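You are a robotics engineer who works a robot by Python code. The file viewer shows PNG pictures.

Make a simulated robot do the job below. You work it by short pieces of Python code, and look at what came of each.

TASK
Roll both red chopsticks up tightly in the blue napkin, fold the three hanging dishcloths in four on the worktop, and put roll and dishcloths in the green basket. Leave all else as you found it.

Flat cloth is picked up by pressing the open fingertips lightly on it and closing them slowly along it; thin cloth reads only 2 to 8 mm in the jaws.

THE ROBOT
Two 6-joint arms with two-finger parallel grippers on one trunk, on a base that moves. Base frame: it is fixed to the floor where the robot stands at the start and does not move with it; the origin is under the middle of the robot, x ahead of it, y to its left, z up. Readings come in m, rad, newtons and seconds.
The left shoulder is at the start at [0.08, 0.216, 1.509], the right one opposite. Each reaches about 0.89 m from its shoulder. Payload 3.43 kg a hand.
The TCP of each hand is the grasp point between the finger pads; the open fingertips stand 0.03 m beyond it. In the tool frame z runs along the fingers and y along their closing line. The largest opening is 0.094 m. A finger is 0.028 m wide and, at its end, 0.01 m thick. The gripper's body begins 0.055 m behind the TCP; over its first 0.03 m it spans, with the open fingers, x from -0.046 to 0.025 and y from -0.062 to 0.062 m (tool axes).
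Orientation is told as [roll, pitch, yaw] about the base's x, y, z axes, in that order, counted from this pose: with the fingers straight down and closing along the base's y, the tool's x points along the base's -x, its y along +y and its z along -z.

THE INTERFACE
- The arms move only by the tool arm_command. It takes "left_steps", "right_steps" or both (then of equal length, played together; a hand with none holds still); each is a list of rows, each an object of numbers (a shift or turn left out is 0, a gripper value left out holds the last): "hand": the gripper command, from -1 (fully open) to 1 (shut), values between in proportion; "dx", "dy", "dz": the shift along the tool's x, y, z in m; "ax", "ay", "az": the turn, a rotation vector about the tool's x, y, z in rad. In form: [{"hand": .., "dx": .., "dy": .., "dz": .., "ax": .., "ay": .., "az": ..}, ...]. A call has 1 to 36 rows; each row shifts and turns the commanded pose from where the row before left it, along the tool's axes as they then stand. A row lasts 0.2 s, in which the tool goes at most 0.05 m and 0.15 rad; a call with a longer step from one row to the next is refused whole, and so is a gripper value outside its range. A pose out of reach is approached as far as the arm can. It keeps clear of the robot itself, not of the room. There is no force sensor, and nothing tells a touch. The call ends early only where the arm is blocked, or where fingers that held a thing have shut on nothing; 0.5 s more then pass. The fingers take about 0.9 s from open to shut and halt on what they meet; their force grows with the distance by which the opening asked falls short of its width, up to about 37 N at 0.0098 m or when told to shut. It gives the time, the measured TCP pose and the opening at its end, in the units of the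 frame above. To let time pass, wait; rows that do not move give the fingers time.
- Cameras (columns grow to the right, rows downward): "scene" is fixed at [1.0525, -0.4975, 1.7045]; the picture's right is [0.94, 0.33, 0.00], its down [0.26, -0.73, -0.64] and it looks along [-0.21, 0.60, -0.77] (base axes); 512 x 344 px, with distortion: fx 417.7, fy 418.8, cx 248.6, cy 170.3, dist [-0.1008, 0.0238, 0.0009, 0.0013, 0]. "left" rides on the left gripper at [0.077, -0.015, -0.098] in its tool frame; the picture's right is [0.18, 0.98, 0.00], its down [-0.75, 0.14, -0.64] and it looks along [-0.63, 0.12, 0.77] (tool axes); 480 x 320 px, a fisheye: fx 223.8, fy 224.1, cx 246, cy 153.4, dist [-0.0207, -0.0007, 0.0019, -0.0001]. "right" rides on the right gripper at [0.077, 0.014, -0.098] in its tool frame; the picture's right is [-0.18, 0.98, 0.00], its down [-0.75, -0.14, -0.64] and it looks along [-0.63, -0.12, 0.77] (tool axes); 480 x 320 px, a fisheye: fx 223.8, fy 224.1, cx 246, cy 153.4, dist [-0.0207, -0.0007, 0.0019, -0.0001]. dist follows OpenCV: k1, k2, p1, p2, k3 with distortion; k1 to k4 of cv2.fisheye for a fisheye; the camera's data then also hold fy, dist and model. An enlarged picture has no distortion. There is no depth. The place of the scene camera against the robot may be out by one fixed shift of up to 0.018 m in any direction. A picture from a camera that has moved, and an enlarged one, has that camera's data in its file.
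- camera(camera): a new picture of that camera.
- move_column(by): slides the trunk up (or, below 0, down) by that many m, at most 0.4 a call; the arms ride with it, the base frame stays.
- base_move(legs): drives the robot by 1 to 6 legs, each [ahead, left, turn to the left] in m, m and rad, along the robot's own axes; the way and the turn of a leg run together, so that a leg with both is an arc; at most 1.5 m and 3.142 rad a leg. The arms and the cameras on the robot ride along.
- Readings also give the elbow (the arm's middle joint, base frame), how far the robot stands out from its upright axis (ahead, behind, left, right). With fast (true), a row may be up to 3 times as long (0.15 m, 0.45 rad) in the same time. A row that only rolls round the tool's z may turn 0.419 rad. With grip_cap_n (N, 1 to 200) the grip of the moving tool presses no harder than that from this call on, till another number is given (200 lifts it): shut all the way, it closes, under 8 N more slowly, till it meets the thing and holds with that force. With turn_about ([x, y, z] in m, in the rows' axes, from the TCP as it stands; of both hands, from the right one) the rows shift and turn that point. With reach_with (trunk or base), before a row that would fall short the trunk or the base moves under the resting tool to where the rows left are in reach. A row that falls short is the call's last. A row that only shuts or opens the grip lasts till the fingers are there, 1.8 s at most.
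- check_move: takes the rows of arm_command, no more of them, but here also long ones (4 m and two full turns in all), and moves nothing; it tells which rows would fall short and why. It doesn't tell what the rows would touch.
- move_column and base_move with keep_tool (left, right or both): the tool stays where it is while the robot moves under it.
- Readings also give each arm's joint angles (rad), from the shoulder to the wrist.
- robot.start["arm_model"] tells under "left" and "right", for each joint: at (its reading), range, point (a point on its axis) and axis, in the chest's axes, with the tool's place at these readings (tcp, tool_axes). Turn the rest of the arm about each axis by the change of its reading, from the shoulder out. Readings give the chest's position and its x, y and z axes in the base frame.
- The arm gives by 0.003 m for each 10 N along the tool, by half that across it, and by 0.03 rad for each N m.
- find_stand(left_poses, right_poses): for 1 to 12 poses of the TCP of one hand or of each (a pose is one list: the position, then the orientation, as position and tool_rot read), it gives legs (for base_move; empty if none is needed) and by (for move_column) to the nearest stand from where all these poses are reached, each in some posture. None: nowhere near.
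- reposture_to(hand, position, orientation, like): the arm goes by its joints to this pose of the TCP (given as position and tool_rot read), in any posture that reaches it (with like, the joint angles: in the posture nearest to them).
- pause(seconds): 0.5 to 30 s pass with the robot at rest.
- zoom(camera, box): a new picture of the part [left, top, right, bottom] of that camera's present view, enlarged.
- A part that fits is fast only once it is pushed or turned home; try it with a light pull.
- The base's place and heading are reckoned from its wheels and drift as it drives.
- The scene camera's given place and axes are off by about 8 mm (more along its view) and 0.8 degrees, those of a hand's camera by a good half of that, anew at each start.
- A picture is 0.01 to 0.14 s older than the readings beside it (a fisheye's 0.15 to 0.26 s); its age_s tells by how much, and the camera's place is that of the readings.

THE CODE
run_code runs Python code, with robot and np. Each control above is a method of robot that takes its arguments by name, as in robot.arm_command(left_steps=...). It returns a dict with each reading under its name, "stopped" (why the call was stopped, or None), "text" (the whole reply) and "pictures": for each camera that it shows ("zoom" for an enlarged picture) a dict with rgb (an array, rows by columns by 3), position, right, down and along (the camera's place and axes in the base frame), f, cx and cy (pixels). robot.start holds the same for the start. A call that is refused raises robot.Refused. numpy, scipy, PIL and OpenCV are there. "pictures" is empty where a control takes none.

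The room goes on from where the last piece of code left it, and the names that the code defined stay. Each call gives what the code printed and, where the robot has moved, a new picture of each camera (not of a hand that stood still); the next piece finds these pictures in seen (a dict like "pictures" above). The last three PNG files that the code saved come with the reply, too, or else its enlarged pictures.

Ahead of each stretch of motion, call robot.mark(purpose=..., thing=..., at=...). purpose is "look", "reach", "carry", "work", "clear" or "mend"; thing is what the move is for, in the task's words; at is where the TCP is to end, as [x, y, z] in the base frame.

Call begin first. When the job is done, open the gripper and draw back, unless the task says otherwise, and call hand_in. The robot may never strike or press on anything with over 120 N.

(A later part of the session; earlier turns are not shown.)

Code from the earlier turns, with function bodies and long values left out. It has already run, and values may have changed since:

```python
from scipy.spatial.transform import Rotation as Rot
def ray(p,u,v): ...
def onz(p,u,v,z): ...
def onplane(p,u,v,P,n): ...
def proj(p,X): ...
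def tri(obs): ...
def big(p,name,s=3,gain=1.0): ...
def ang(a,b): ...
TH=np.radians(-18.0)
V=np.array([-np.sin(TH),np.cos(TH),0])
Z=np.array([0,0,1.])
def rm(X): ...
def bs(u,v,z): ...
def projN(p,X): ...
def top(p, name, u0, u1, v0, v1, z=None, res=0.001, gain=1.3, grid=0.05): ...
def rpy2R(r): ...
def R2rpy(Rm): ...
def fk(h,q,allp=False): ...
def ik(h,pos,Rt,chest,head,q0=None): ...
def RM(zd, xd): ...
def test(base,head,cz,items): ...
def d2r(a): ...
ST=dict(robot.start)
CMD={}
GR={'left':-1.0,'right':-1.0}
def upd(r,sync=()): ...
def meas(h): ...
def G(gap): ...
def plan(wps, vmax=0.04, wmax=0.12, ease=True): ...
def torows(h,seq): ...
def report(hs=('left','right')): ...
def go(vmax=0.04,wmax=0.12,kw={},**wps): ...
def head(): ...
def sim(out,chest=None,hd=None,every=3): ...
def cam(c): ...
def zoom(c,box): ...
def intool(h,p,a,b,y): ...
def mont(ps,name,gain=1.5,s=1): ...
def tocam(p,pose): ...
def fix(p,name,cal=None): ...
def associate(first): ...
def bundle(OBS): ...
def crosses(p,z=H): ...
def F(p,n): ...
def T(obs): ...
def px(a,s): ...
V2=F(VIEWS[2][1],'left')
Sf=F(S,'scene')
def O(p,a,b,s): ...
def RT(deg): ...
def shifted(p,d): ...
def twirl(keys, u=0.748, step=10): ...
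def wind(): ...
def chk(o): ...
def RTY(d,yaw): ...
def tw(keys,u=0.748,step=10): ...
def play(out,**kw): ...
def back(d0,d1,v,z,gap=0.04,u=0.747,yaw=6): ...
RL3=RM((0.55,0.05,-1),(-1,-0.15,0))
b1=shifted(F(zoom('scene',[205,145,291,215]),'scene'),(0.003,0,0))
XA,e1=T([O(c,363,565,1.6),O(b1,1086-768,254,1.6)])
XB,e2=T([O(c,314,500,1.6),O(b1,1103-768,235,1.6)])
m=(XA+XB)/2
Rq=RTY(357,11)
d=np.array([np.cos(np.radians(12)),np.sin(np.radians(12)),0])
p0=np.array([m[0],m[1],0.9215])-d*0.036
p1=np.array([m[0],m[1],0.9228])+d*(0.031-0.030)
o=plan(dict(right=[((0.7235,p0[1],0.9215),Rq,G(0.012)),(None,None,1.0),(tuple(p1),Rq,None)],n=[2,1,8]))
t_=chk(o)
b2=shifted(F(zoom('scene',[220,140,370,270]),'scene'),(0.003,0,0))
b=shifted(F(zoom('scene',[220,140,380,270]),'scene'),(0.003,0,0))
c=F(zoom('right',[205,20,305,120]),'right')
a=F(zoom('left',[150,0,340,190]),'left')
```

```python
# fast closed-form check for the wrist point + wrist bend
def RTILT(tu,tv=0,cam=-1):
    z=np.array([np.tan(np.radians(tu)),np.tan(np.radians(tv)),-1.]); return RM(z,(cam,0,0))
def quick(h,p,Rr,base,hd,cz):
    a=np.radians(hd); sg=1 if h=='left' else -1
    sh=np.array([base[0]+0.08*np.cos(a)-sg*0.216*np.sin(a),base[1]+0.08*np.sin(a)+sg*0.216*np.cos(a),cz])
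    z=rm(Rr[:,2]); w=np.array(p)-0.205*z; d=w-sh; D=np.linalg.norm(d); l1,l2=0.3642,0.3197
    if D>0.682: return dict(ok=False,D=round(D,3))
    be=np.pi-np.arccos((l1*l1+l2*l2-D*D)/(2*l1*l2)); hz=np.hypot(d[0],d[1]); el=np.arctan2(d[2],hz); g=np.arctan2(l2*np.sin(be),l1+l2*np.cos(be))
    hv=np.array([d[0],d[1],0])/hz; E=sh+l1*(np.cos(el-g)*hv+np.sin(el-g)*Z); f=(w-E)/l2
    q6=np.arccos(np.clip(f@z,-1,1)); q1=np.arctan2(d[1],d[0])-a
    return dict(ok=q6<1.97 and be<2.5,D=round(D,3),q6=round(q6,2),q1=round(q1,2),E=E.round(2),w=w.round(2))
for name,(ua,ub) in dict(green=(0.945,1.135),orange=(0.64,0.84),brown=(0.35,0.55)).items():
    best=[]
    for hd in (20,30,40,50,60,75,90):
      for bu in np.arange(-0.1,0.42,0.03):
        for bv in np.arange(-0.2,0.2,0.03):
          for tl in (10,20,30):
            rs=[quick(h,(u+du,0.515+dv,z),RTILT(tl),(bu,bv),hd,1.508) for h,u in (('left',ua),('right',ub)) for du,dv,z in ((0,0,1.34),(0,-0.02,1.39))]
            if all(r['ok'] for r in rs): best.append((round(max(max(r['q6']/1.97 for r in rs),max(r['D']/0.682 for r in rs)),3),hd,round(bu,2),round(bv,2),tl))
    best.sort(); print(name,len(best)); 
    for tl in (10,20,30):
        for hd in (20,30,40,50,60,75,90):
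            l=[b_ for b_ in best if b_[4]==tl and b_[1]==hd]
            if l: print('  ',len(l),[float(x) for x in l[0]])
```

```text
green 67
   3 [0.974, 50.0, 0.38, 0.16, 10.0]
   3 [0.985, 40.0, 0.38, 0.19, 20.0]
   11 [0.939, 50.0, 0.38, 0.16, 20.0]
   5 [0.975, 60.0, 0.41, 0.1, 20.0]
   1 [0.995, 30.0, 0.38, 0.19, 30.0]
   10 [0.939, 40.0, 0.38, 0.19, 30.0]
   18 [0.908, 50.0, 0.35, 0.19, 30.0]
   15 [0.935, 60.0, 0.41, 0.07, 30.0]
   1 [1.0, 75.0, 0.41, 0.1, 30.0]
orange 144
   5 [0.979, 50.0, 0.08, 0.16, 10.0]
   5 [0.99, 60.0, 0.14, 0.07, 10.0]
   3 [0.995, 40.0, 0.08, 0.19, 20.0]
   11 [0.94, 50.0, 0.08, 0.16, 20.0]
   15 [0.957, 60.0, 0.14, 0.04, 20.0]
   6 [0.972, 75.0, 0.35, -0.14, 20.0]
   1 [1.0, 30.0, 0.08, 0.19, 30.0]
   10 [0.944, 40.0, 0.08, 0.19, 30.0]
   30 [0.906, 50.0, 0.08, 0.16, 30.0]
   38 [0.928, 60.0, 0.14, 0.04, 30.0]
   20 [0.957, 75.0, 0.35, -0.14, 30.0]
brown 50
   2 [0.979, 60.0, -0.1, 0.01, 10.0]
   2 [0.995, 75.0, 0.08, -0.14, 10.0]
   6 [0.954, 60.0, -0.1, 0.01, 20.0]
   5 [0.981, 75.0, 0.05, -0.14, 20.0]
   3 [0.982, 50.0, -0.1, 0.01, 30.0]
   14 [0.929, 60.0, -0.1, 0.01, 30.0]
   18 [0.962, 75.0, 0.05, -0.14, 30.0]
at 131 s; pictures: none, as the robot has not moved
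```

```python
for n,(x,y) in dict(red=(115,520),red2=(90,560),yel1=(55,440),yel2=(60,487),stool=(95,185),stool2=(50,245),shelf=(145,670),shelf2=(265,712)).items(): print(n,rm(onz(V2,px(x,3),px(y,3),0)))
print('scene red',rm(onz(Sf,22,202,0)))
X=bs(0.26,0.25,0.002)
im=top(V2,None,-1.0,0.9,-1.6,0.7,z=0,res=0.003,grid=0.2); im2=top(F(cam('scene'),'scene'),None,-1.0,0.9,-1.6,0.7,z=0,res=0.003,grid=0.2,gain=2); mont([im,im2],'a.png',1,1)
```

```text
red [-1.0147 -1.2213  0.    ]
red2 [-1.4509 -1.5832  0.    ]
yel1 [-1.1964 -0.8602  0.    ]
yel2 [-1.351  -1.1245  0.    ]
stool [-0.474   0.0754  0.    ]
stool2 [-0.7746 -0.0884  0.    ]
shelf [-1.683  -2.5688  0.    ]
shelf2 [-0.7534 -2.5191  0.    ]
scene red [-0.4763  0.0689  0.    ]
at 131 s; pictures: a.png
```

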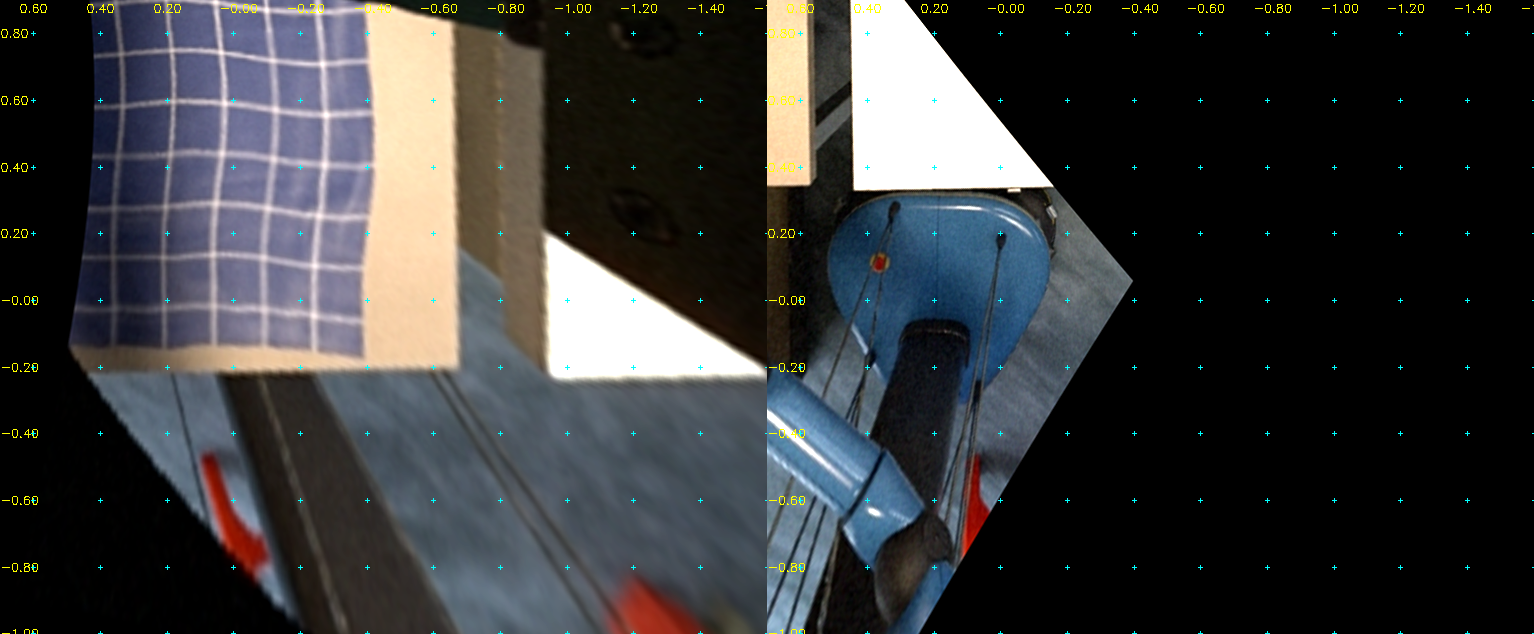

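```python
def pose_now():
    x,y,hd=ST['robot x, y, heading']; c=rm(np.array([x,y,0.])); return c[0],c[1],np.degrees(hd-TH)
def leg_to(u,v,hd):
    u0,v0,h0=pose_now(); a=np.radians(h0); t=np.radians(hd-h0); d=np.array([u-u0,v-v0]); dl=np.array([np.cos(a)*d[0]+np.sin(a)*d[1],-np.sin(a)*d[0]+np.cos(a)*d[1]])
    return leg_from((u0,v0,h0),(u,v,hd))
def leg_from(A,B):
    a=np.radians(A[2]); t=np.radians(B[2]-A[2]); d=np.array(B[:2])-np.array(A[:2]); dl=np.array([np.cos(a)*d[0]+np.sin(a)*d[1],-np.sin(a)*d[0]+np.cos(a)*d[1]])
    if abs(t)>1e-4:
        M=np.array([[np.sin(t),-(1-np.cos(t))],[1-np.cos(t),np.sin(t)]])/t; dl=np.linalg.solve(M,dl)
    return [float(dl[0]),float(dl[1]),float(t)]
def qfor(h,p,Rr,stand,cz=1.508,q0=None):
    q,e,P=ik(h,bs(*p),Rr,bs(stand[0],stand[1],cz),TH+np.radians(stand[2]),q0); 
    if e>0.002: print('IK err',h,e)
    return q
def jpath(qs,wmax=0.135,vmax=0.045):
    ch=np.array(ST['chest position']); Rc=Rot.from_euler('z',head()).as_matrix(); out={}
    def at(h,s):
        q0=np.array(ST[h+'_joint angles']); p,Rr,P=fk(h,q0+(qs[h][0]-q0)*s,True); p0,Ra=fk(h,q0)
        e=CMD[h][0]-(Rc@p0+ch); dR=Rot.from_matrix(CMD[h][1]@(Rc@Ra).T).as_rotvec()
        return Rc@p+ch+e*(1-s),Rot.from_rotvec(dR*(1-s)).as_matrix()@Rc@Rr,GR[h]+(qs[h][1]-GR[h])*s
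    for n in range(2,80):
        out={h:[at(h,(i+1)/n) for i in range(n)] for h in qs}
        ok=all(np.linalg.norm([r['dx'],r['dy'],r['dz']])<=vmax and np.linalg.norm([r['ax'],r['ay'],r['az']])<=wmax for h in qs for r in torows(h,out[h]))
        if ok: return out
robot.mark(purpose='reach',thing='green dishcloth',at=list(bs(0.945,0.46,1.41)))
upd(robot.move_column(by=0.175),('left','right')); report()
SG=(0.40,0.11,58); RG=RTILT(25)
qL=qfor('left',(0.945,0.46,1.41),RTILT(32),SG); qR=qfor('right',(1.135,0.46,1.41),RTILT(35,12),SG); print(qL,qR)
o=jpath(dict(left=(qL,G(0.05)),right=(qR,G(0.05)))); print(len(o['left'])); sim(o,every=4); print(chk(o))
```

```text
left [0.9594 0.3497 1.2324] dev [0. 0. 0.] ang 0.000 gap 0.0397 q [-0.    0.8   1.31 -0.05 -1.6   0.16]
right [0.7306 0.3164 1.0982] dev [0. 0. 0.] ang 0.000 gap 0.0 q [-0.97  0.25  1.23 -1.67 -0.77 -2.95]
t 133.4 chest [0.1999 0.1365 1.5082]
[-0.7287  1.1444  0.      1.1858  0.1526 -1.7875 -0.2092] [ 0.2698  0.9798  0.      1.548  -0.2769 -1.9319  0.6294]
44
left 3 [0.962 0.301 1.248] err 0.000 [-0.07  0.83  1.3  -0.03 -1.62  0.12] el [0.57 0.33 1.29] wr [0.86 0.3  1.43]
left 7 [0.961 0.251 1.263] err 0.000 [-0.13  0.86  1.29 -0.02 -1.64  0.09] el [0.58 0.31 1.3 ] wr [0.86 0.26 1.44]
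left 11 [0.956 0.202 1.279] err 0.000 [-0.2   0.89  1.28  0.   -1.65  0.06] el [0.58 0.29 1.31] wr [0.86 0.22 1.46]
left 15 [0.948 0.153 1.295] err 0.000 [-0.27  0.92  1.27  0.02 -1.67  0.02] el [0.58 0.26 1.32] wr [0.85 0.19 1.47]
left 19 [0.935 0.105 1.311] err 0.000 [-0.33  0.95  1.25  0.04 -1.69 -0.01] el [0.58 0.24 1.33] wr [0.84 0.15 1.49]
left 23 [0.918 0.058 1.327] err 0.000 [-0.4   0.99  1.24  0.06 -1.7  -0.04] el [0.58 0.22 1.34] wr [0.83 0.11 1.5 ]
left 27 [0.897 0.012 1.343] err 0.000 [-0.46  1.02  1.23  0.08 -1.72 -0.08] el [0.57 0.2  1.35] wr [0.81 0.07 1.52]
left 31 [ 0.873 -0.032  1.36 ] err 0.000 [-0.53  1.05  1.22  0.1  -1.74 -0.11] el [0.57 0.18 1.36] wr [0.8  0.04 1.54]
left 35 [ 0.846 -0.074  1.377] err 0.000 [-0.6   1.08  1.21  0.12 -1.75 -0.14] el [0.56 0.16 1.37] wr [0.77 0.01 1.55]
left 39 [ 0.815 -0.113  1.393] err 0.000 [-0.66  1.11  1.2   0.13 -1.77 -0.18] el [0.55 0.14 1.38] wr [ 0.75 -0.03  1.57]
left 43 [ 0.781 -0.15   1.41 ] err 0.000 [-0.73  1.14  1.19  0.15 -1.79 -0.21] el [0.54 0.12 1.39] wr [ 0.72 -0.06  1.58]
right 3 [0.791 0.26  1.133] err 0.000 [-0.86  0.32  1.25 -1.54 -0.88 -2.63] el [0.37 0.03 1.18] wr [0.59 0.27 1.14]
right 7 [0.84  0.198 1.164] err 0.000 [-0.75  0.38  1.28 -1.41 -0.98 -2.3 ] el [0.4  0.03 1.19] wr [0.64 0.25 1.18]
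right 11 [0.877 0.132 1.19 ] err 0.000 [-0.63  0.45  1.31 -1.29 -1.09 -1.97] el [0.43 0.03 1.2 ] wr [0.69 0.21 1.22]
right 15 [0.903 0.066 1.214] err 0.000 [-0.52  0.52  1.34 -1.16 -1.19 -1.65] el [0.46 0.02 1.21] wr [0.74 0.17 1.27]
right 19 [0.92  0.001 1.237] err 0.000 [-0.41  0.58  1.37 -1.04 -1.3  -1.32] el [0.49 0.01 1.23] wr [0.77 0.12 1.31]
right 23 [ 0.93 -0.06  1.26] err 0.000 [-0.29  0.65  1.4  -0.91 -1.4  -1.  ] el [ 0.51 -0.01  1.24] wr [0.8  0.07 1.35]
right 27 [ 0.932 -0.117  1.285] err 0.000 [-0.18  0.71  1.43 -0.78 -1.51 -0.67] el [ 0.54 -0.04  1.26] wr [0.82 0.01 1.4 ]
right 31 [ 0.928 -0.172  1.312] err 0.000 [-0.07  0.78  1.46 -0.66 -1.62 -0.35] el [ 0.56 -0.07  1.28] wr [ 0.83 -0.05  1.45]
right 35 [ 0.918 -0.222  1.342] err 0.000 [ 0.04  0.85  1.49 -0.53 -1.72 -0.02] el [ 0.57 -0.1   1.3 ] wr [ 0.83 -0.11  1.49]
right 39 [ 0.902 -0.269  1.375] err 0.000 [ 0.16  0.91  1.52 -0.4  -1.83  0.3 ] el [ 0.58 -0.13  1.32] wr [ 0.81 -0.17  1.53]
right 43 [ 0.879 -0.313  1.41 ] err 0.000 [ 0.27  0.98  1.55 -0.28 -1.93  0.63] el [ 0.58 -0.17  1.34] wr [ 0.79 -0.23  1.58]
Traceback (most recent call last):
  File "code61", line 30, in <module>
    o=jpath(dict(left=(qL,G(0.05)),right=(qR,G(0.05)))); print(len(o['left'])); sim(o,every=4); print(chk(o))
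                                                                                                      ~~~^^^
  File "code46", line 6, in chk
    def chk(o): return robot.check_move(**{h+'_steps':torows(h,o[h]) for h in o})['text']
                       ~~~~~~~~~~~~~~~~^^^^^^^^^^^^^^^^^^^^^^^^^^^^^^^^^^^^^^^^^^
Refused: the rows must be a list of 1 to 36 entries
at 133 s; pictures: scene, right, left
```

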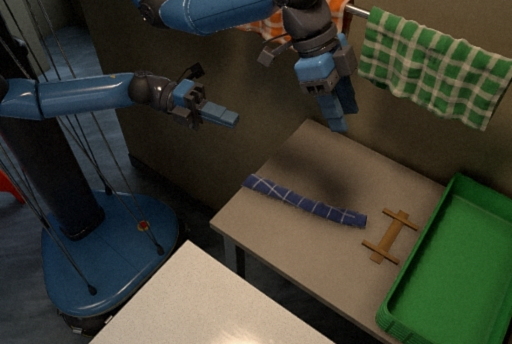

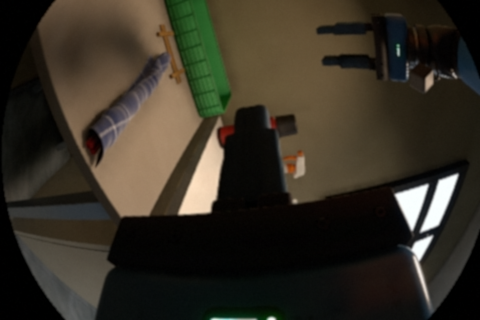

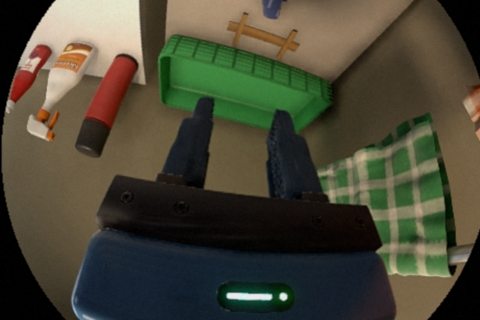

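```python
gl=F(zoom('left',[350,100,480,290]),'left'); gs=shifted(F(zoom('scene',[335,0,425,100]),'scene'),(0.003,0,0))
print(gl['rgb'].shape,gs['rgb'].shape)
mont([gl,gs],'a.png',1.6,1.8)
gs2=shifted(F(zoom('scene',[425,35,512,140]),'scene'),(0.003,0,0)); big(gs2,'b.png',1,1.6)
```

```text
(480, 480, 3) (346, 512, 3)
at 133 s; pictures: a.png, b.png
```

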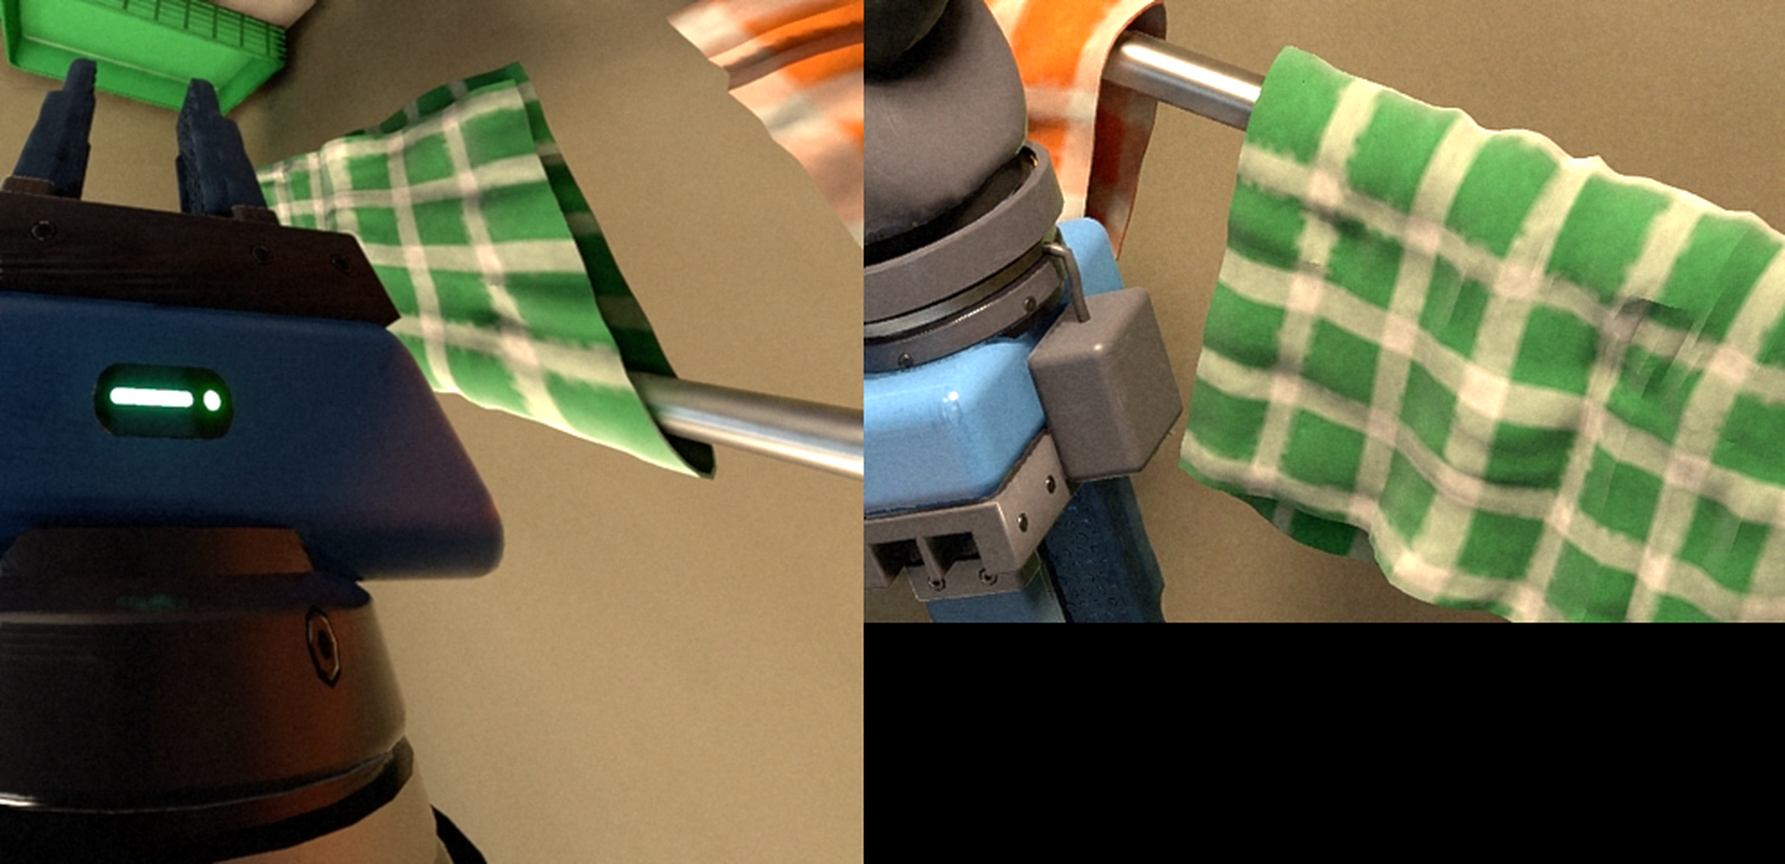

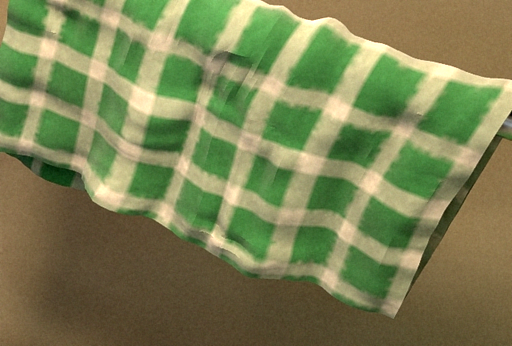

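```python
print('bottom corner',T([O(gl,513,80,1.8),O(gs,1181-864,464,1.8)]))
print('arch top',T([O(gl,711,476,1.8),O(gs,1288-864,46,1.8)]))
print('cross',T([O(gl,517,352,1.8),O(gs,1325-864,190,1.8)]))
# rail axis: planes through its silhouettes
def rail(views):
    A=[];bb=[]
    for p,pts_ in views:
        for (x1,y1),(x2,y2) in pts_:
            r=rm(ray(p,px(x1,1.8),px(y1,1.8)))+rm(ray(p,px(x2,1.8),px(y2,1.8))); o_=rm(p['position']); n=np.array([r[2],-r[1]]); n/=np.linalg.norm(n); A.append(n); bb.append(n@o_[1:])
    return np.linalg.lstsq(np.array(A),np.array(bb),rcond=None)[0]
print('rail',rail([(gl,[((760,390),(760,452))]),(gs,[((1200-864,57),(1190-864,107))])]))
for x,y in [(760,390),(760,452)]: print(rm(onplane(gl,px(x,1.8),px(y,1.8),bs(0,0.51,0),V)))
print('far edge',[rm(onplane(gs2,x,y,bs(0,0.5,0),V)) for x,y in [(396,318),(498,135),(510,85)]])
print('back corner',[rm(onplane(gl,px(521,1.8),px(63,1.8),bs(0,v,0),V)) for v in (0.51,0.52,0.53)])
def jpath(qs,wmax=0.148,vmax=0.048,warp={}):
    ch=np.array(ST['chest position']); Rc=Rot.from_euler('z',head()).as_matrix(); out={}
    def at(h,s):
        s=warp.get(h,lambda s:s)(s)
        q0=np.array(ST[h+'_joint angles']); p,Rr,P=fk(h,q0+(qs[h][0]-q0)*s,True); p0,Ra=fk(h,q0)
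        e=CMD[h][0]-(Rc@p0+ch); dR=Rot.from_matrix(CMD[h][1]@(Rc@Ra).T).as_rotvec()
        return Rc@p+ch+e*(1-s),Rot.from_rotvec(dR*(1-s)).as_matrix()@Rc@Rr,GR[h]+(qs[h][1]-GR[h])*s
    for n in range(2,80):
        out={h:[at(h,(i+1)/n) for i in range(n)] for h in qs}
        ok=all(np.linalg.norm([r['dx'],r['dy'],r['dz']])<=vmax and np.linalg.norm([r['ax'],r['ay'],r['az']])<=wmax for h in qs for r in torows(h,out[h]))
        if ok: return out
o=jpath(dict(left=(qL,G(0.05)),right=(qR,G(0.05))),warp=dict(left=lambda s:max(0,(s-0.4)/0.6))); print(len(o['left']))
print(min(np.linalg.norm(a[0]-b[0]) for a,b in zip(o['left'],o['right'])))
print(chk({h:o[h][:36] for h in o}))
```

```text
bottom corner (array([0.9187, 0.5047, 1.1811]), [0.0012, 0.0012])
arch top (array([0.9136, 0.5206, 1.3155]), [0.0007, 0.0007])
cross (array([0.9415, 0.5015, 1.2904]), [0.0012, 0.0012])
rail [0.5151 1.2984]
[0.8956 0.51   1.2907]
[0.8999 0.51   1.3053]
far edge [array([1.17 , 0.5  , 1.183]), array([1.1647, 0.5   , 1.3015]), array([1.1579, 0.5   , 1.3262])]
back corner [array([0.916, 0.51 , 1.173]), array([0.9197, 0.52  , 1.1672]), array([0.9235, 0.53  , 1.1613])]
40
0.1899938416077537
every row is in reach
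at 133 s; pictures: scene
```

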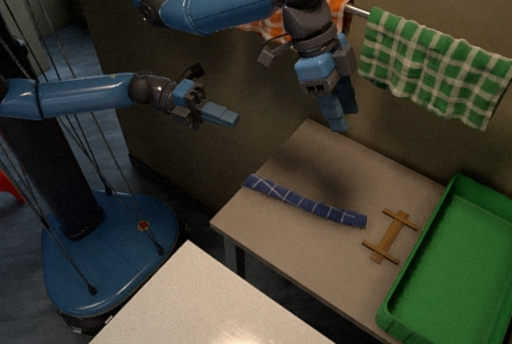

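```python
RG=RTILT(20)
for st_ in ((0.40,0.11,58),(0.39,0.11,56),(0.40,0.12,55)):
    print(st_,[quick(h,(u+du,0.515+dv,z),RG,st_[:2],st_[2],1.508) for h,u in (('left',0.935),('right',1.125)) for du,dv,z in ((0,0,1.326),(0,-0.0,1.37))])
SG=(0.39,0.11,56)
qL=qfor('left',(0.935,0.47,1.385),RTILT(26),SG); qR=qfor('right',(1.125,0.47,1.385),RTILT(26,8),SG); print(qL,qR)
o=jpath(dict(left=(qL,G(0.05)),right=(qR,G(0.05))),warp=dict(left=lambda s:max(0,(s-0.4)/0.6)))
play(o)
lg=leg_to(*SG); print(lg)
r=upd(robot.base_move(legs=[lg]),('left','right')); print(r['stopped'],pose_now()); report()
a=F(zoom('left',[150,0,340,190]),'left'); c=F(zoom('right',[150,0,340,190]),'right'); mont([a,c],'a.png',1.4,1.6)
```

```text
(0.4, 0.11, 58) [{'ok': np.True_, 'D': np.float64(0.645), 'q6': np.float64(1.62), 'q1': np.float64(-0.66), 'E': array([0.59, 0.41, 1.4 ]), 'w': array([0.86, 0.52, 1.52])}, {'ok': np.True_, 'D': np.float64(0.648), 'q6': np.float64(1.68), 'q1': np.float64(-0.66), 'E': array([0.59, 0.41, 1.43]), 'w': array([0.86, 0.52, 1.56])}, {'ok': np.True_, 'D': np.float64(0.623), 'q6': np.float64(1.79), 'q1': np.float64(-0.2), 'E': array([0.86, 0.31, 1.37]), 'w': array([1.05, 0.52, 1.52])}, {'ok': np.True_, 'D': np.float64(0.626), 'q6': np.float64(1.85), 'q1': np.float64(-0.2), 'E': array([0.87, 0.32, 1.4 ]), 'w': array([1.05, 0.52, 1.56])}]
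(0.39, 0.11, 56) [{'ok': np.True_, 'D': np.float64(0.647), 'q6': np.float64(1.61), 'q1': np.float64(-0.63), 'E': array([0.58, 0.41, 1.4 ]), 'w': array([0.86, 0.52, 1.52])}, {'ok': np.True_, 'D': np.float64(0.649), 'q6': np.float64(1.67), 'q1': np.float64(-0.63), 'E': array([0.59, 0.42, 1.43]), 'w': array([0.86, 0.52, 1.56])}, {'ok': np.True_, 'D': np.float64(0.637), 'q6': np.float64(1.73), 'q1': np.float64(-0.17), 'E': array([0.85, 0.3 , 1.39]), 'w': array([1.05, 0.52, 1.52])}, {'ok': np.True_, 'D': np.float64(0.639), 'q6': np.float64(1.79), 'q1': np.float64(-0.17), 'E': array([0.86, 0.31, 1.42]), 'w': array([1.05, 0.52, 1.56])}]
(0.4, 0.12, 55) [{'ok': np.True_, 'D': np.float64(0.63), 'q6': np.float64(1.68), 'q1': np.float64(-0.63), 'E': array([0.59, 0.42, 1.38]), 'w': array([0.86, 0.52, 1.52])}, {'ok': np.True_, 'D': np.float64(0.633), 'q6': np.float64(1.74), 'q1': np.float64(-0.63), 'E': array([0.6 , 0.42, 1.41]), 'w': array([0.86, 0.52, 1.56])}, {'ok': np.True_, 'D': np.float64(0.626), 'q6': np.float64(1.78), 'q1': np.float64(-0.15), 'E': array([0.86, 0.31, 1.38]), 'w': array([1.05, 0.52, 1.52])}, {'ok': np.True_, 'D': np.float64(0.629), 'q6': np.float64(1.84), 'q1': np.float64(-0.15), 'E': array([0.86, 0.31, 1.4 ]), 'w': array([1.05, 0.52, 1.56])}]
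[-0.6913  1.1531  0.      1.1099  0.1283 -1.8235 -0.2262] [ 0.2333  1.0461  0.      1.3532 -0.2209 -1.9644  0.6458]
left [ 0.8004 -0.1243  1.3879] dev [ 1.6 -0.2  2.7] ang 0.007 gap 0.0487 q [-0.69  1.16  1.1   0.13 -1.82 -0.22]
right [ 0.9005 -0.2833  1.3871] dev [-1.9  0.2  1.9] ang 0.006 gap 0.0502 q [ 0.24  1.04  1.37 -0.22 -1.97  0.64]
t 143.0 chest [0.1998 0.1361 1.5082]
[0.16139354818029805, -0.1141523612303829, 0.9942251157578452]
None (np.float64(0.38395709752683704), np.float64(0.11013989857797636), np.float64(55.07036934496426))
left [0.9404 0.4639 1.3875] dev [0. 0. 0.] ang 0.000 gap 0.0487 q [-0.69  1.16  1.1   0.13 -1.82 -0.22]
right [1.1279 0.4575 1.3862] dev [0. 0. 0.] ang 0.000 gap 0.0502 q [ 0.24  1.04  1.37 -0.22 -1.97  0.64]
t 146.5 chest [0.3877 0.1131 1.5082]
at 146 s; pictures: scene, right, left, a.png
```

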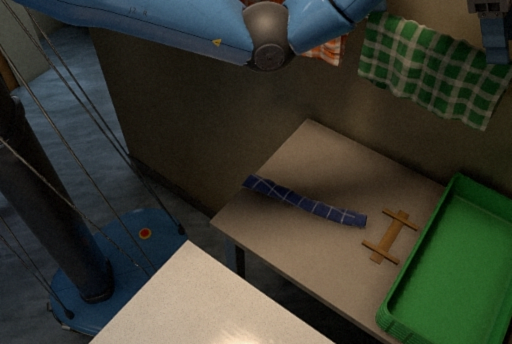

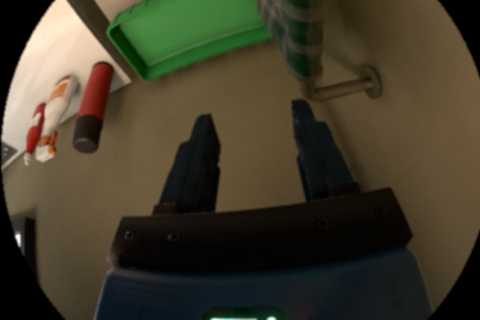

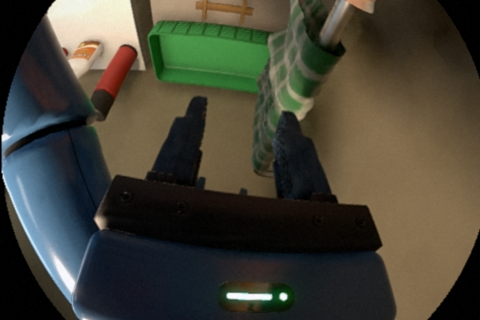

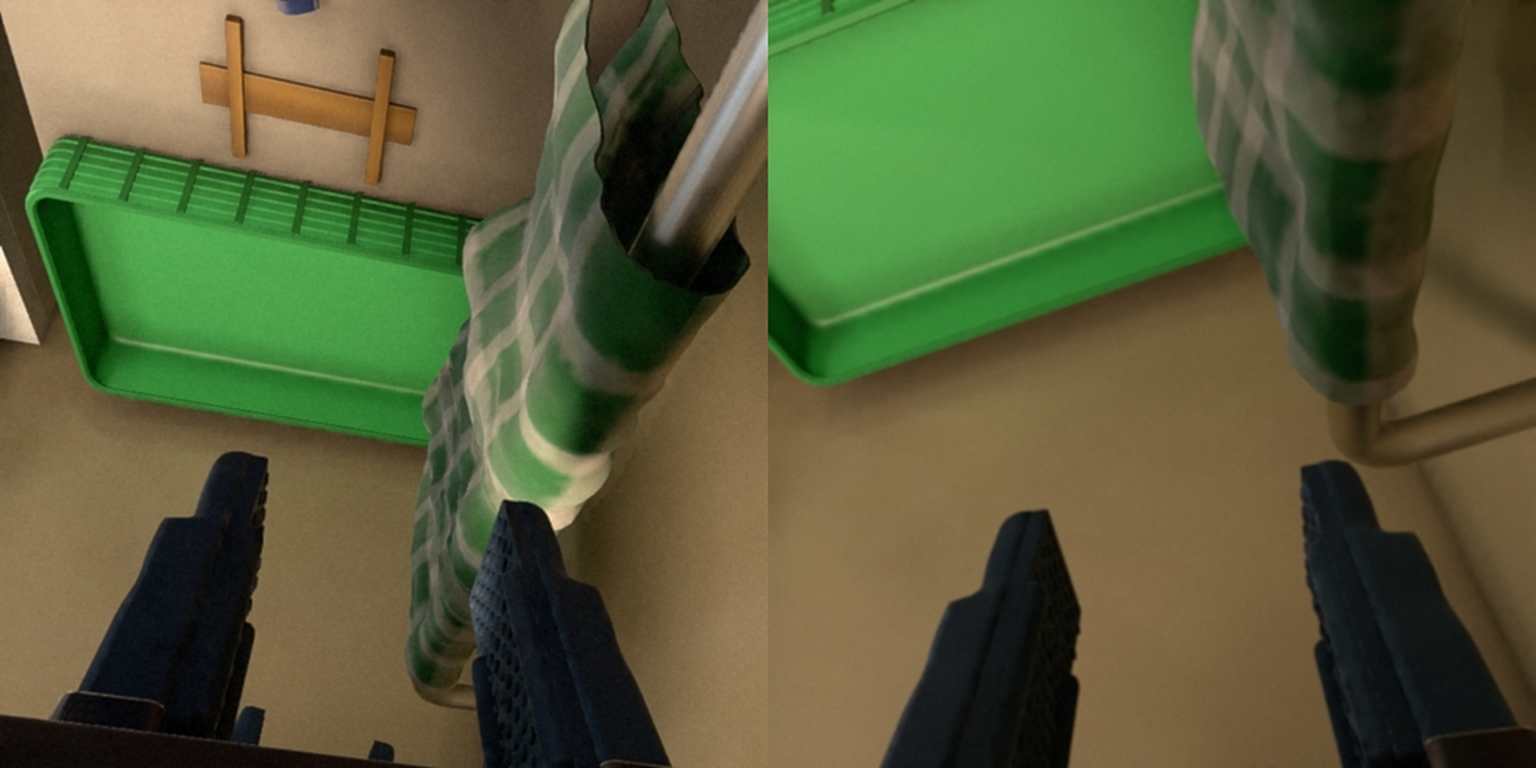

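```python
ZR=1.298
def zz_(p,x,y,z,s=1.6): return rm(onz(p,px(x,s),px(y,s),z))
print('rail L',zz_(a,720,100,ZR),zz_(a,767,150,ZR),zz_(a,645,230,ZR),zz_(a,712,255,ZR),zz_(a,762,0,ZR))
print('near edge',zz_(a,700,293,1.3155),zz_(a,603,210,1.29))
print('rail far',zz_(c,1328-768,410,ZR),zz_(c,1383-768,410,ZR),'edge',zz_(c,1355-768,402,1.312))
print('rest',zz_(a,226,15,0.917),zz_(a,396,50,0.917),zz_(a,380,184,0.917), 'was (1.0704,.3539-.009) (1.0695,.4536) (1.1523,.4551)')
print('basket',zz_(a,25,205,0.982),zz_(a,95,392,0.982),zz_(a,115,342,0.912))
```

```text
rail L [0.8898 0.5129 1.298 ] [0.8958 0.5265 1.298 ] [0.9154 0.5117 1.298 ] [0.9177 0.5287 1.298 ] [0.8753 0.5112 1.298 ]
near edge [0.9149 0.5221 1.3155] [0.9179 0.5038 1.29  ]
rail far [1.187  0.5143 1.298 ] [1.1945 0.5322 1.298 ] edge [1.1701 0.5166 1.312 ]
rest [1.0727 0.3451 0.917 ] [1.0704 0.4539 0.917 ] [1.1567 0.456  0.917 ] was (1.0704,.3539-.009) (1.0695,.4536) (1.1523,.4551)
basket [1.1823 0.2081 0.982 ] [1.3651 0.2155 0.982 ] [1.3685 0.2166 0.912 ]
at 146 s; pictures: none, as the robot has not moved
```

```python
robot.mark(purpose='reach',thing='green dishcloth',at=list(bs(0.935,0.52,1.324)))
go(left=[((0.935,0.519,1.365),RG,None),((0.935,0.520,1.324),RG,G(0.044))],right=[((1.128,0.521,1.365),RG,None),((1.128,0.522,1.324),RG,G(0.044))],n=[3,3])
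a=F(zoom('left',[150,0,340,190]),'left'); c=F(zoom('right',[150,0,340,190]),'right'); mont([a,c],'a.png',1.6,1.6)
```

```text
left [0.9341 0.5187 1.3253] dev [-0.9 -1.3  1.3] ang 0.003 gap 0.0437 q [-0.62  1.17  0.9   0.12 -1.73 -0.31]
right [1.1276 0.5204 1.325 ] dev [-0.4 -1.6  1. ] ang 0.004 gap 0.043 q [ 0.16  1.17  0.89 -0.26 -1.8   0.71]
t 149.4 chest [0.3874 0.112  1.5082]
at 149 s; pictures: scene, right, left, a.png
```

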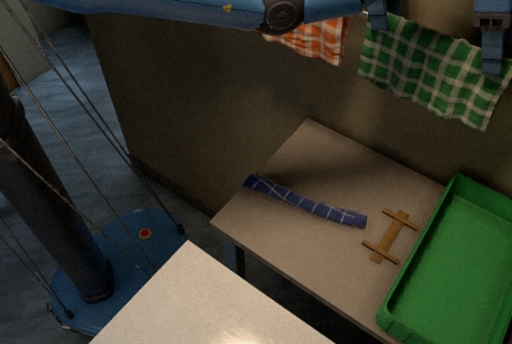

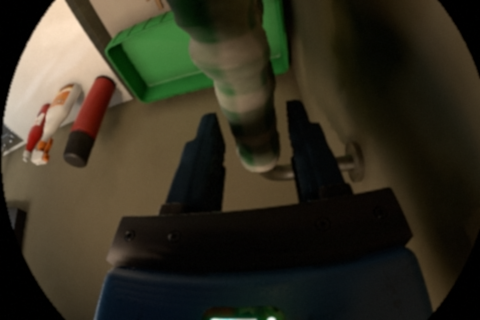

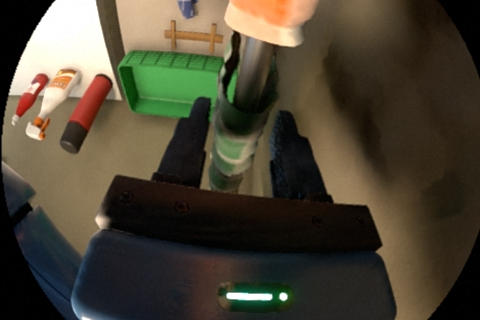

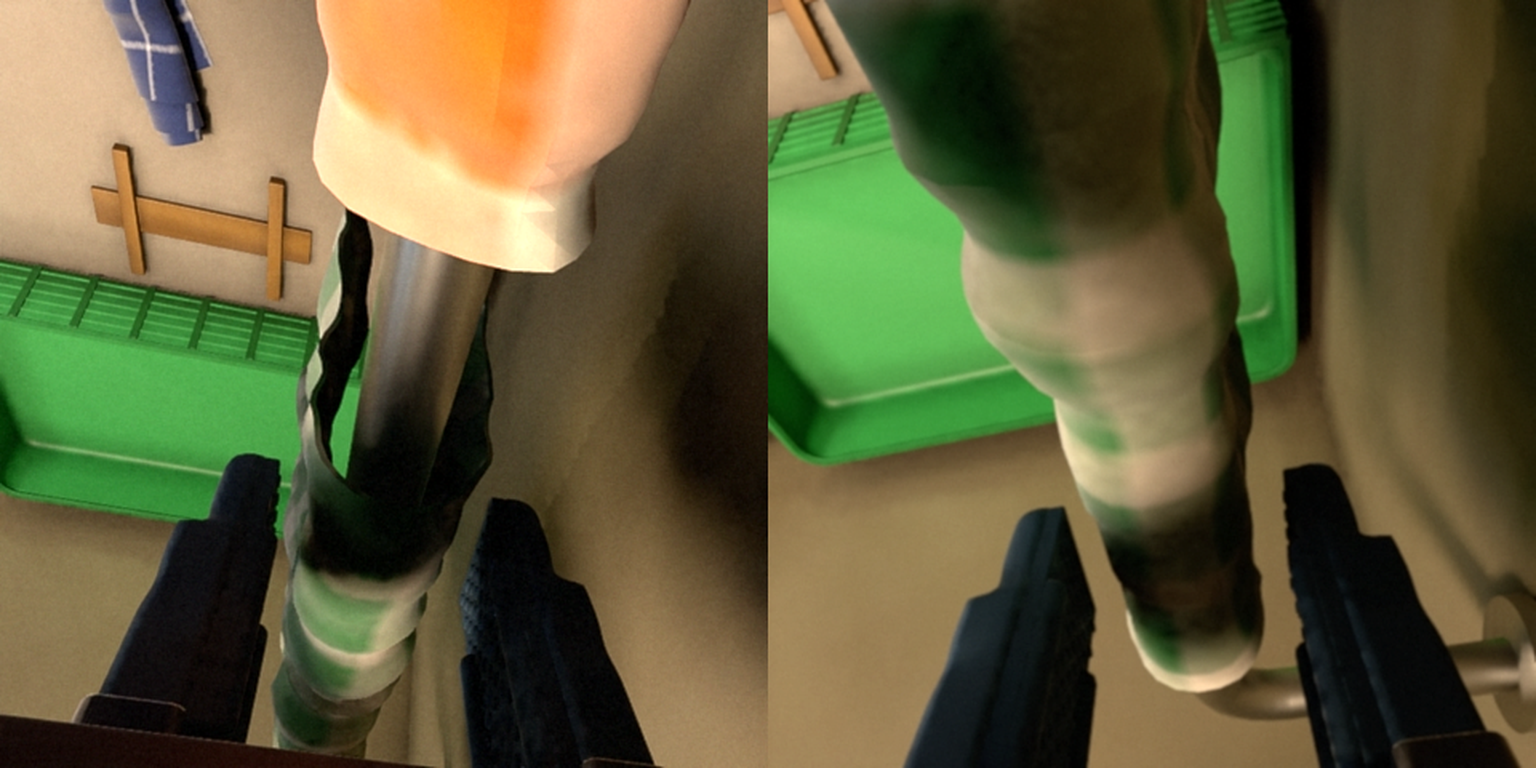

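```python
robot.mark(purpose='work',thing='green dishcloth',at=list(bs(0.935,0.52,1.35)))
go(left=[(None,None,1.0)],right=[(None,None,1.0)],kw=dict(grip_cap_n=5))
go(left=[((0.935,0.520,1.345),RG,None),(None,None,None)],right=[((1.128,0.522,1.345),RG,None),(None,None,None)],n=[9,1])
a=F(zoom('left',[150,0,340,190]),'left'); c=F(zoom('right',[150,0,340,190]),'right'); mont([a,c],'a.png',1.6,1.6)
```

```text
left [0.9342 0.5178 1.3256] dev [-0.8 -2.2  1.6] ang 0.004 gap 0.0189 q [-0.62  1.18  0.88  0.12 -1.73 -0.3 ]
right [1.1266 0.5199 1.326 ] dev [-1.4 -2.1  2. ] ang 0.004 gap 0.0195 q [ 0.16  1.17  0.89 -0.26 -1.81  0.71]
t 153.2 chest [0.3866 0.1113 1.5082]
STOP stopped in row 10 (left hand): the held thing left the tool; the commanded pose is now the measured one time: 155.3
left_position: [1.0485, 0.2052, 1.3454]
left_tool_rot: [-0.002, -0.347, -0.312]
left_finger_gap: 0.0
left_joint angles: [-0.618, 1.206, 0.0, 0.881, 0.117, -1.759, -0.302]
left_elbow: [0.688, 0.217, 1.414]
right_position: [1.2323, 0.1468, 1.3467]
right_tool_rot: [0.002, -0.346, -0.312]
right_finger_gap: 0.0
right_joint angles: [0.157, 1.208, 0.0, 0.883, -0.253, -1.836, 0.703]
right_elbow: [0.907, 0.0291, 1.414]
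left joints allow a turn about the tool's z of: [2.618, -1.222]
right joints allow a turn about the tool's z of: [2.269, -3.665]
trunk travel left (down, up): [-0.84, 0.0]
ro
left [0.9338 0.5192 1.3454] dev [-1.2 -0.8  0.4] ang 0.003 gap 0.0 q [-0.62  1.21  0.88  0.12 -1.76 -0.3 ]
right [1.1266 0.5204 1.3467] dev [-1.4 -1.6  1.7] ang 0.005 gap 0.0 q [ 0.16  1.21  0.88 -0.25 -1.84  0.7 ]
t 155.3 chest [0.3869 0.1121 1.5082]
Traceback (most recent call last):
  File "code67", line 4, in <module>
    go(left=[((0.935,0.520,1.345),RG,None),(None,None,None)],right=[((1.128,0.522,1.345),RG,None),(None,None,None)],n=[9,1])
    ~~^^^^^^^^^^^^^^^^^^^^^^^^^^^^^^^^^^^^^^^^^^^^^^^^^^^^^^^^^^^^^^^^^^^^^^^^^^^^^^^^^^^^^^^^^^^^^^^^^^^^^^^^^^^^^^^^^^^^^^
  File "code10", line 55, in go
    def go(vmax=0.04,wmax=0.12,kw={},**wps): return play(plan(wps,vmax,wmax),**kw)
                                                    ~~~~^^^^^^^^^^^^^^^^^^^^^^^^^^
  File "code47", line 8, in play
    r=_play(out,**kw)
  File "code10", line 53, in play
    raise RuntimeError('stopped')
RuntimeError: stopped
at 155 s; pictures: scene, right, left
```

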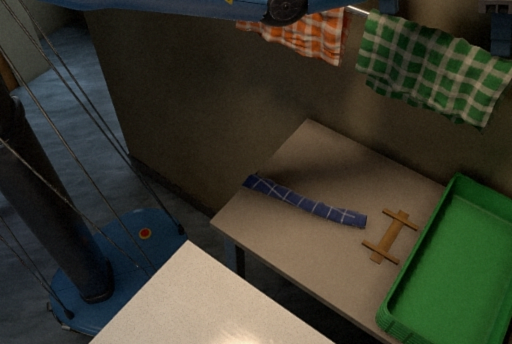

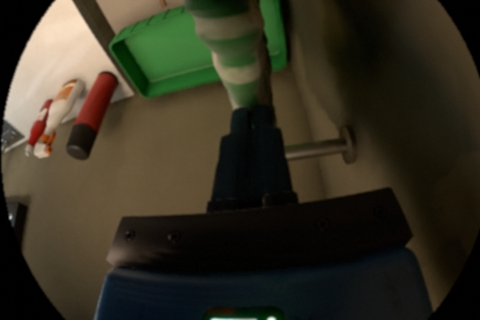

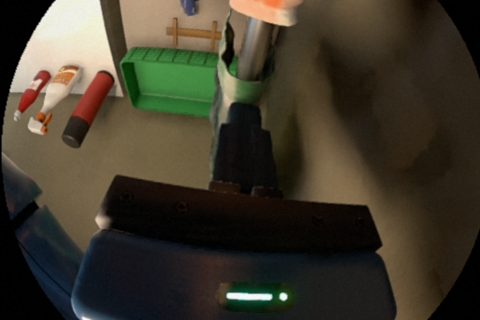

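```python
a=F(zoom('left',[180,0,310,140]),'left'); c=F(zoom('right',[180,0,310,140]),'right'); mont([a,c],'a.png',2,1.6)
gs=shifted(F(zoom('scene',[340,0,512,140]),'scene'),(0.003,0,0)); big(gs,'b.png',2,1.6)
```

```text
at 156 s; pictures: a.png, b.png
```

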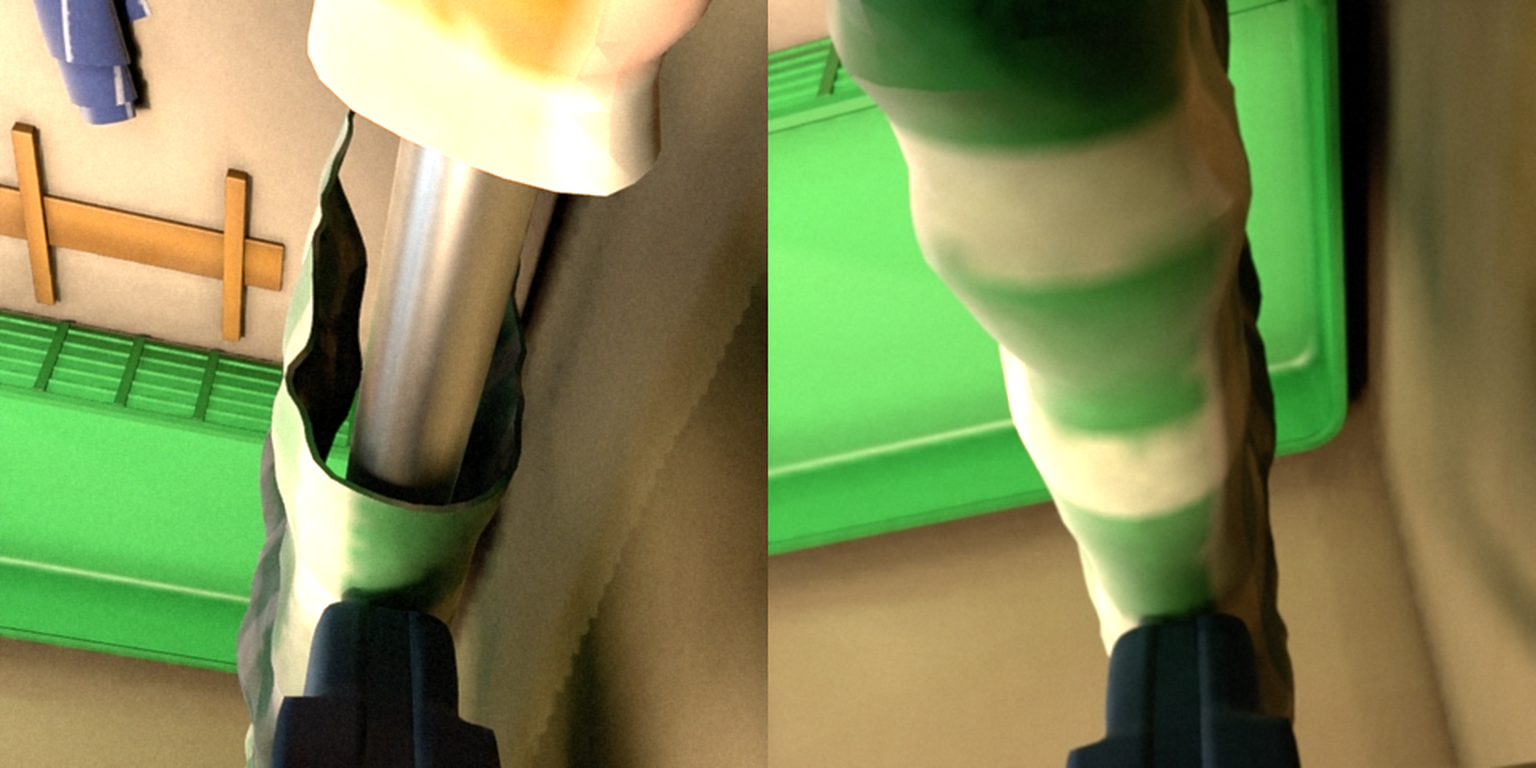

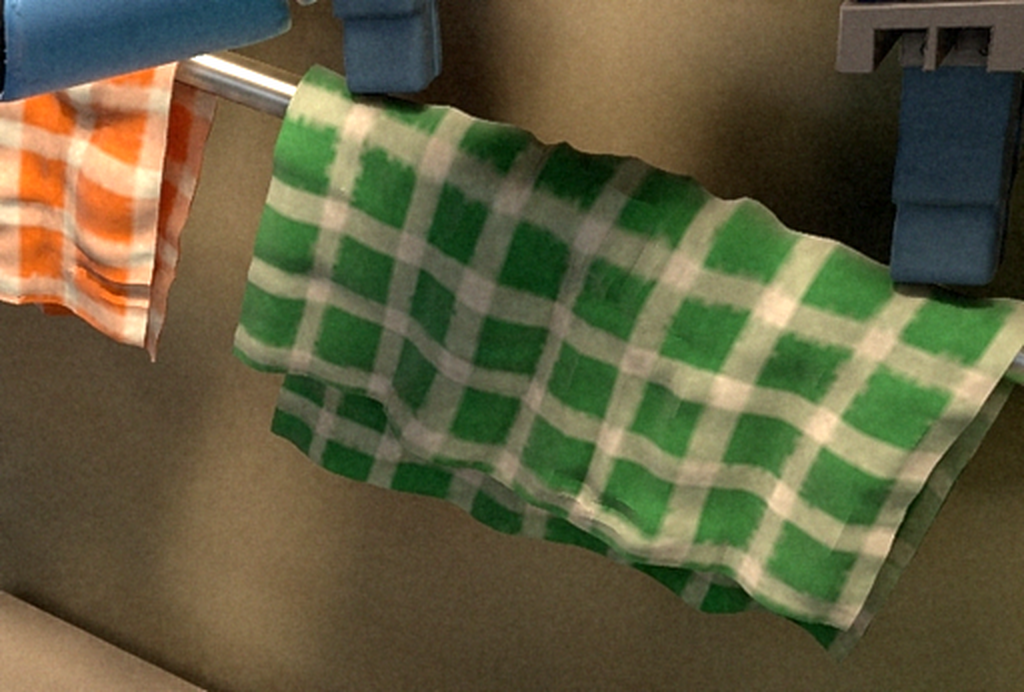

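```python
for n,(x,y),vs in (('front near',(236,347),(0.497,0.505)),('back near',(272,430),(0.52,0.53)),('front far',(850,630),(0.497,0.505)),('back far',(839,660),(0.52,0.53))):
    print(n,[rm(onplane(gs,px(x,2),px(y,2),bs(0,v,0),V)) for v in vs])
print('front near',T([O(gs,236,347,2),O(a,352,112,1.6)]))
for (x1,y1),(x2,y2) in (((400,148),(532,190)),((352,455),(460,470))):
    r1=rm(ray(a,px(x1,1.6),px(y1,1.6))); r2=rm(ray(a,px(x2,1.6),px(y2,1.6))); o_=rm(a['position'])
    a1=np.arctan2(r1[1],-r1[2]); a2=np.arctan2(r2[1],-r2[2]); am=(a1+a2)/2; Dz=o_[2]-ZR
    print('rail v',o_[1]+Dz*np.tan(am),'radius',Dz/np.cos(am)*np.sin(abs(a2-a1)/2))
```

```text
front near [array([0.9181, 0.497 , 1.2011]), array([0.9151, 0.505 , 1.195 ])]
back near [array([0.9339, 0.52  , 1.1517]), array([0.9305, 0.53  , 1.1436])]
front far [array([1.1662, 0.497 , 1.1925]), array([1.1663, 0.505 , 1.1862])]
back far [array([1.1689, 0.52  , 1.16  ]), array([1.1691, 0.53  , 1.152 ])]
front near (array([0.917 , 0.5019, 1.1979]), [0.0008, 0.0008])
rail v 0.5170246657144095 radius 0.007513187317890423
rail v 0.5179110512253877 radius 0.00778091447091636
at 156 s; pictures: none, as the robot has not moved
```

```python
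robot.mark(purpose='mend',thing='green dishcloth',at=list(bs(0.935,0.505,1.324)))
vL,vR=0.5173,0.519
go(left=[((0.935,vL,1.348),RG,G(0.044)),((0.935,vL+0.001,1.347),RG,None),((0.935,vL+0.001,1.346),RG,None),((0.935,vL,1.300),RG,None),((0.935,vL+0.0088-0.022-0.0005,1.300),RG,None),(None,None,None)],
   right=[((1.128,vR,1.349),RG,G(0.044)),((1.128,vR+0.001,1.348),RG,None),((1.128,vR+0.001,1.347),RG,None),((1.128,vR,1.307),RG,None),((1.128,vR+0.0088-0.022-0.0005,1.307),RG,None),(None,None,None)],n=[1,1,1,3,3,1],kw=dict(grip_cap_n=200))
a=F(zoom('left',[180,40,330,190]),'left'); c=F(zoom('right',[180,40,330,190]),'right'); mont([a,c],'a.png',2,1.4)
```

```text
left [0.9349 0.5069 1.2987] dev [-0.1  3.3 -1.3] ang 0.004 gap 0.0447 q [-0.64  1.12  0.92  0.11 -1.71 -0.29]
right [1.1276 0.5089 1.3061] dev [-0.4  3.6 -0.9] ang 0.004 gap 0.0447 q [ 0.17  1.1   0.97 -0.25 -1.82  0.69]
t 158.6 chest [0.3873 0.1149 1.5082]
at 159 s; pictures: scene, right, left, a.png
```

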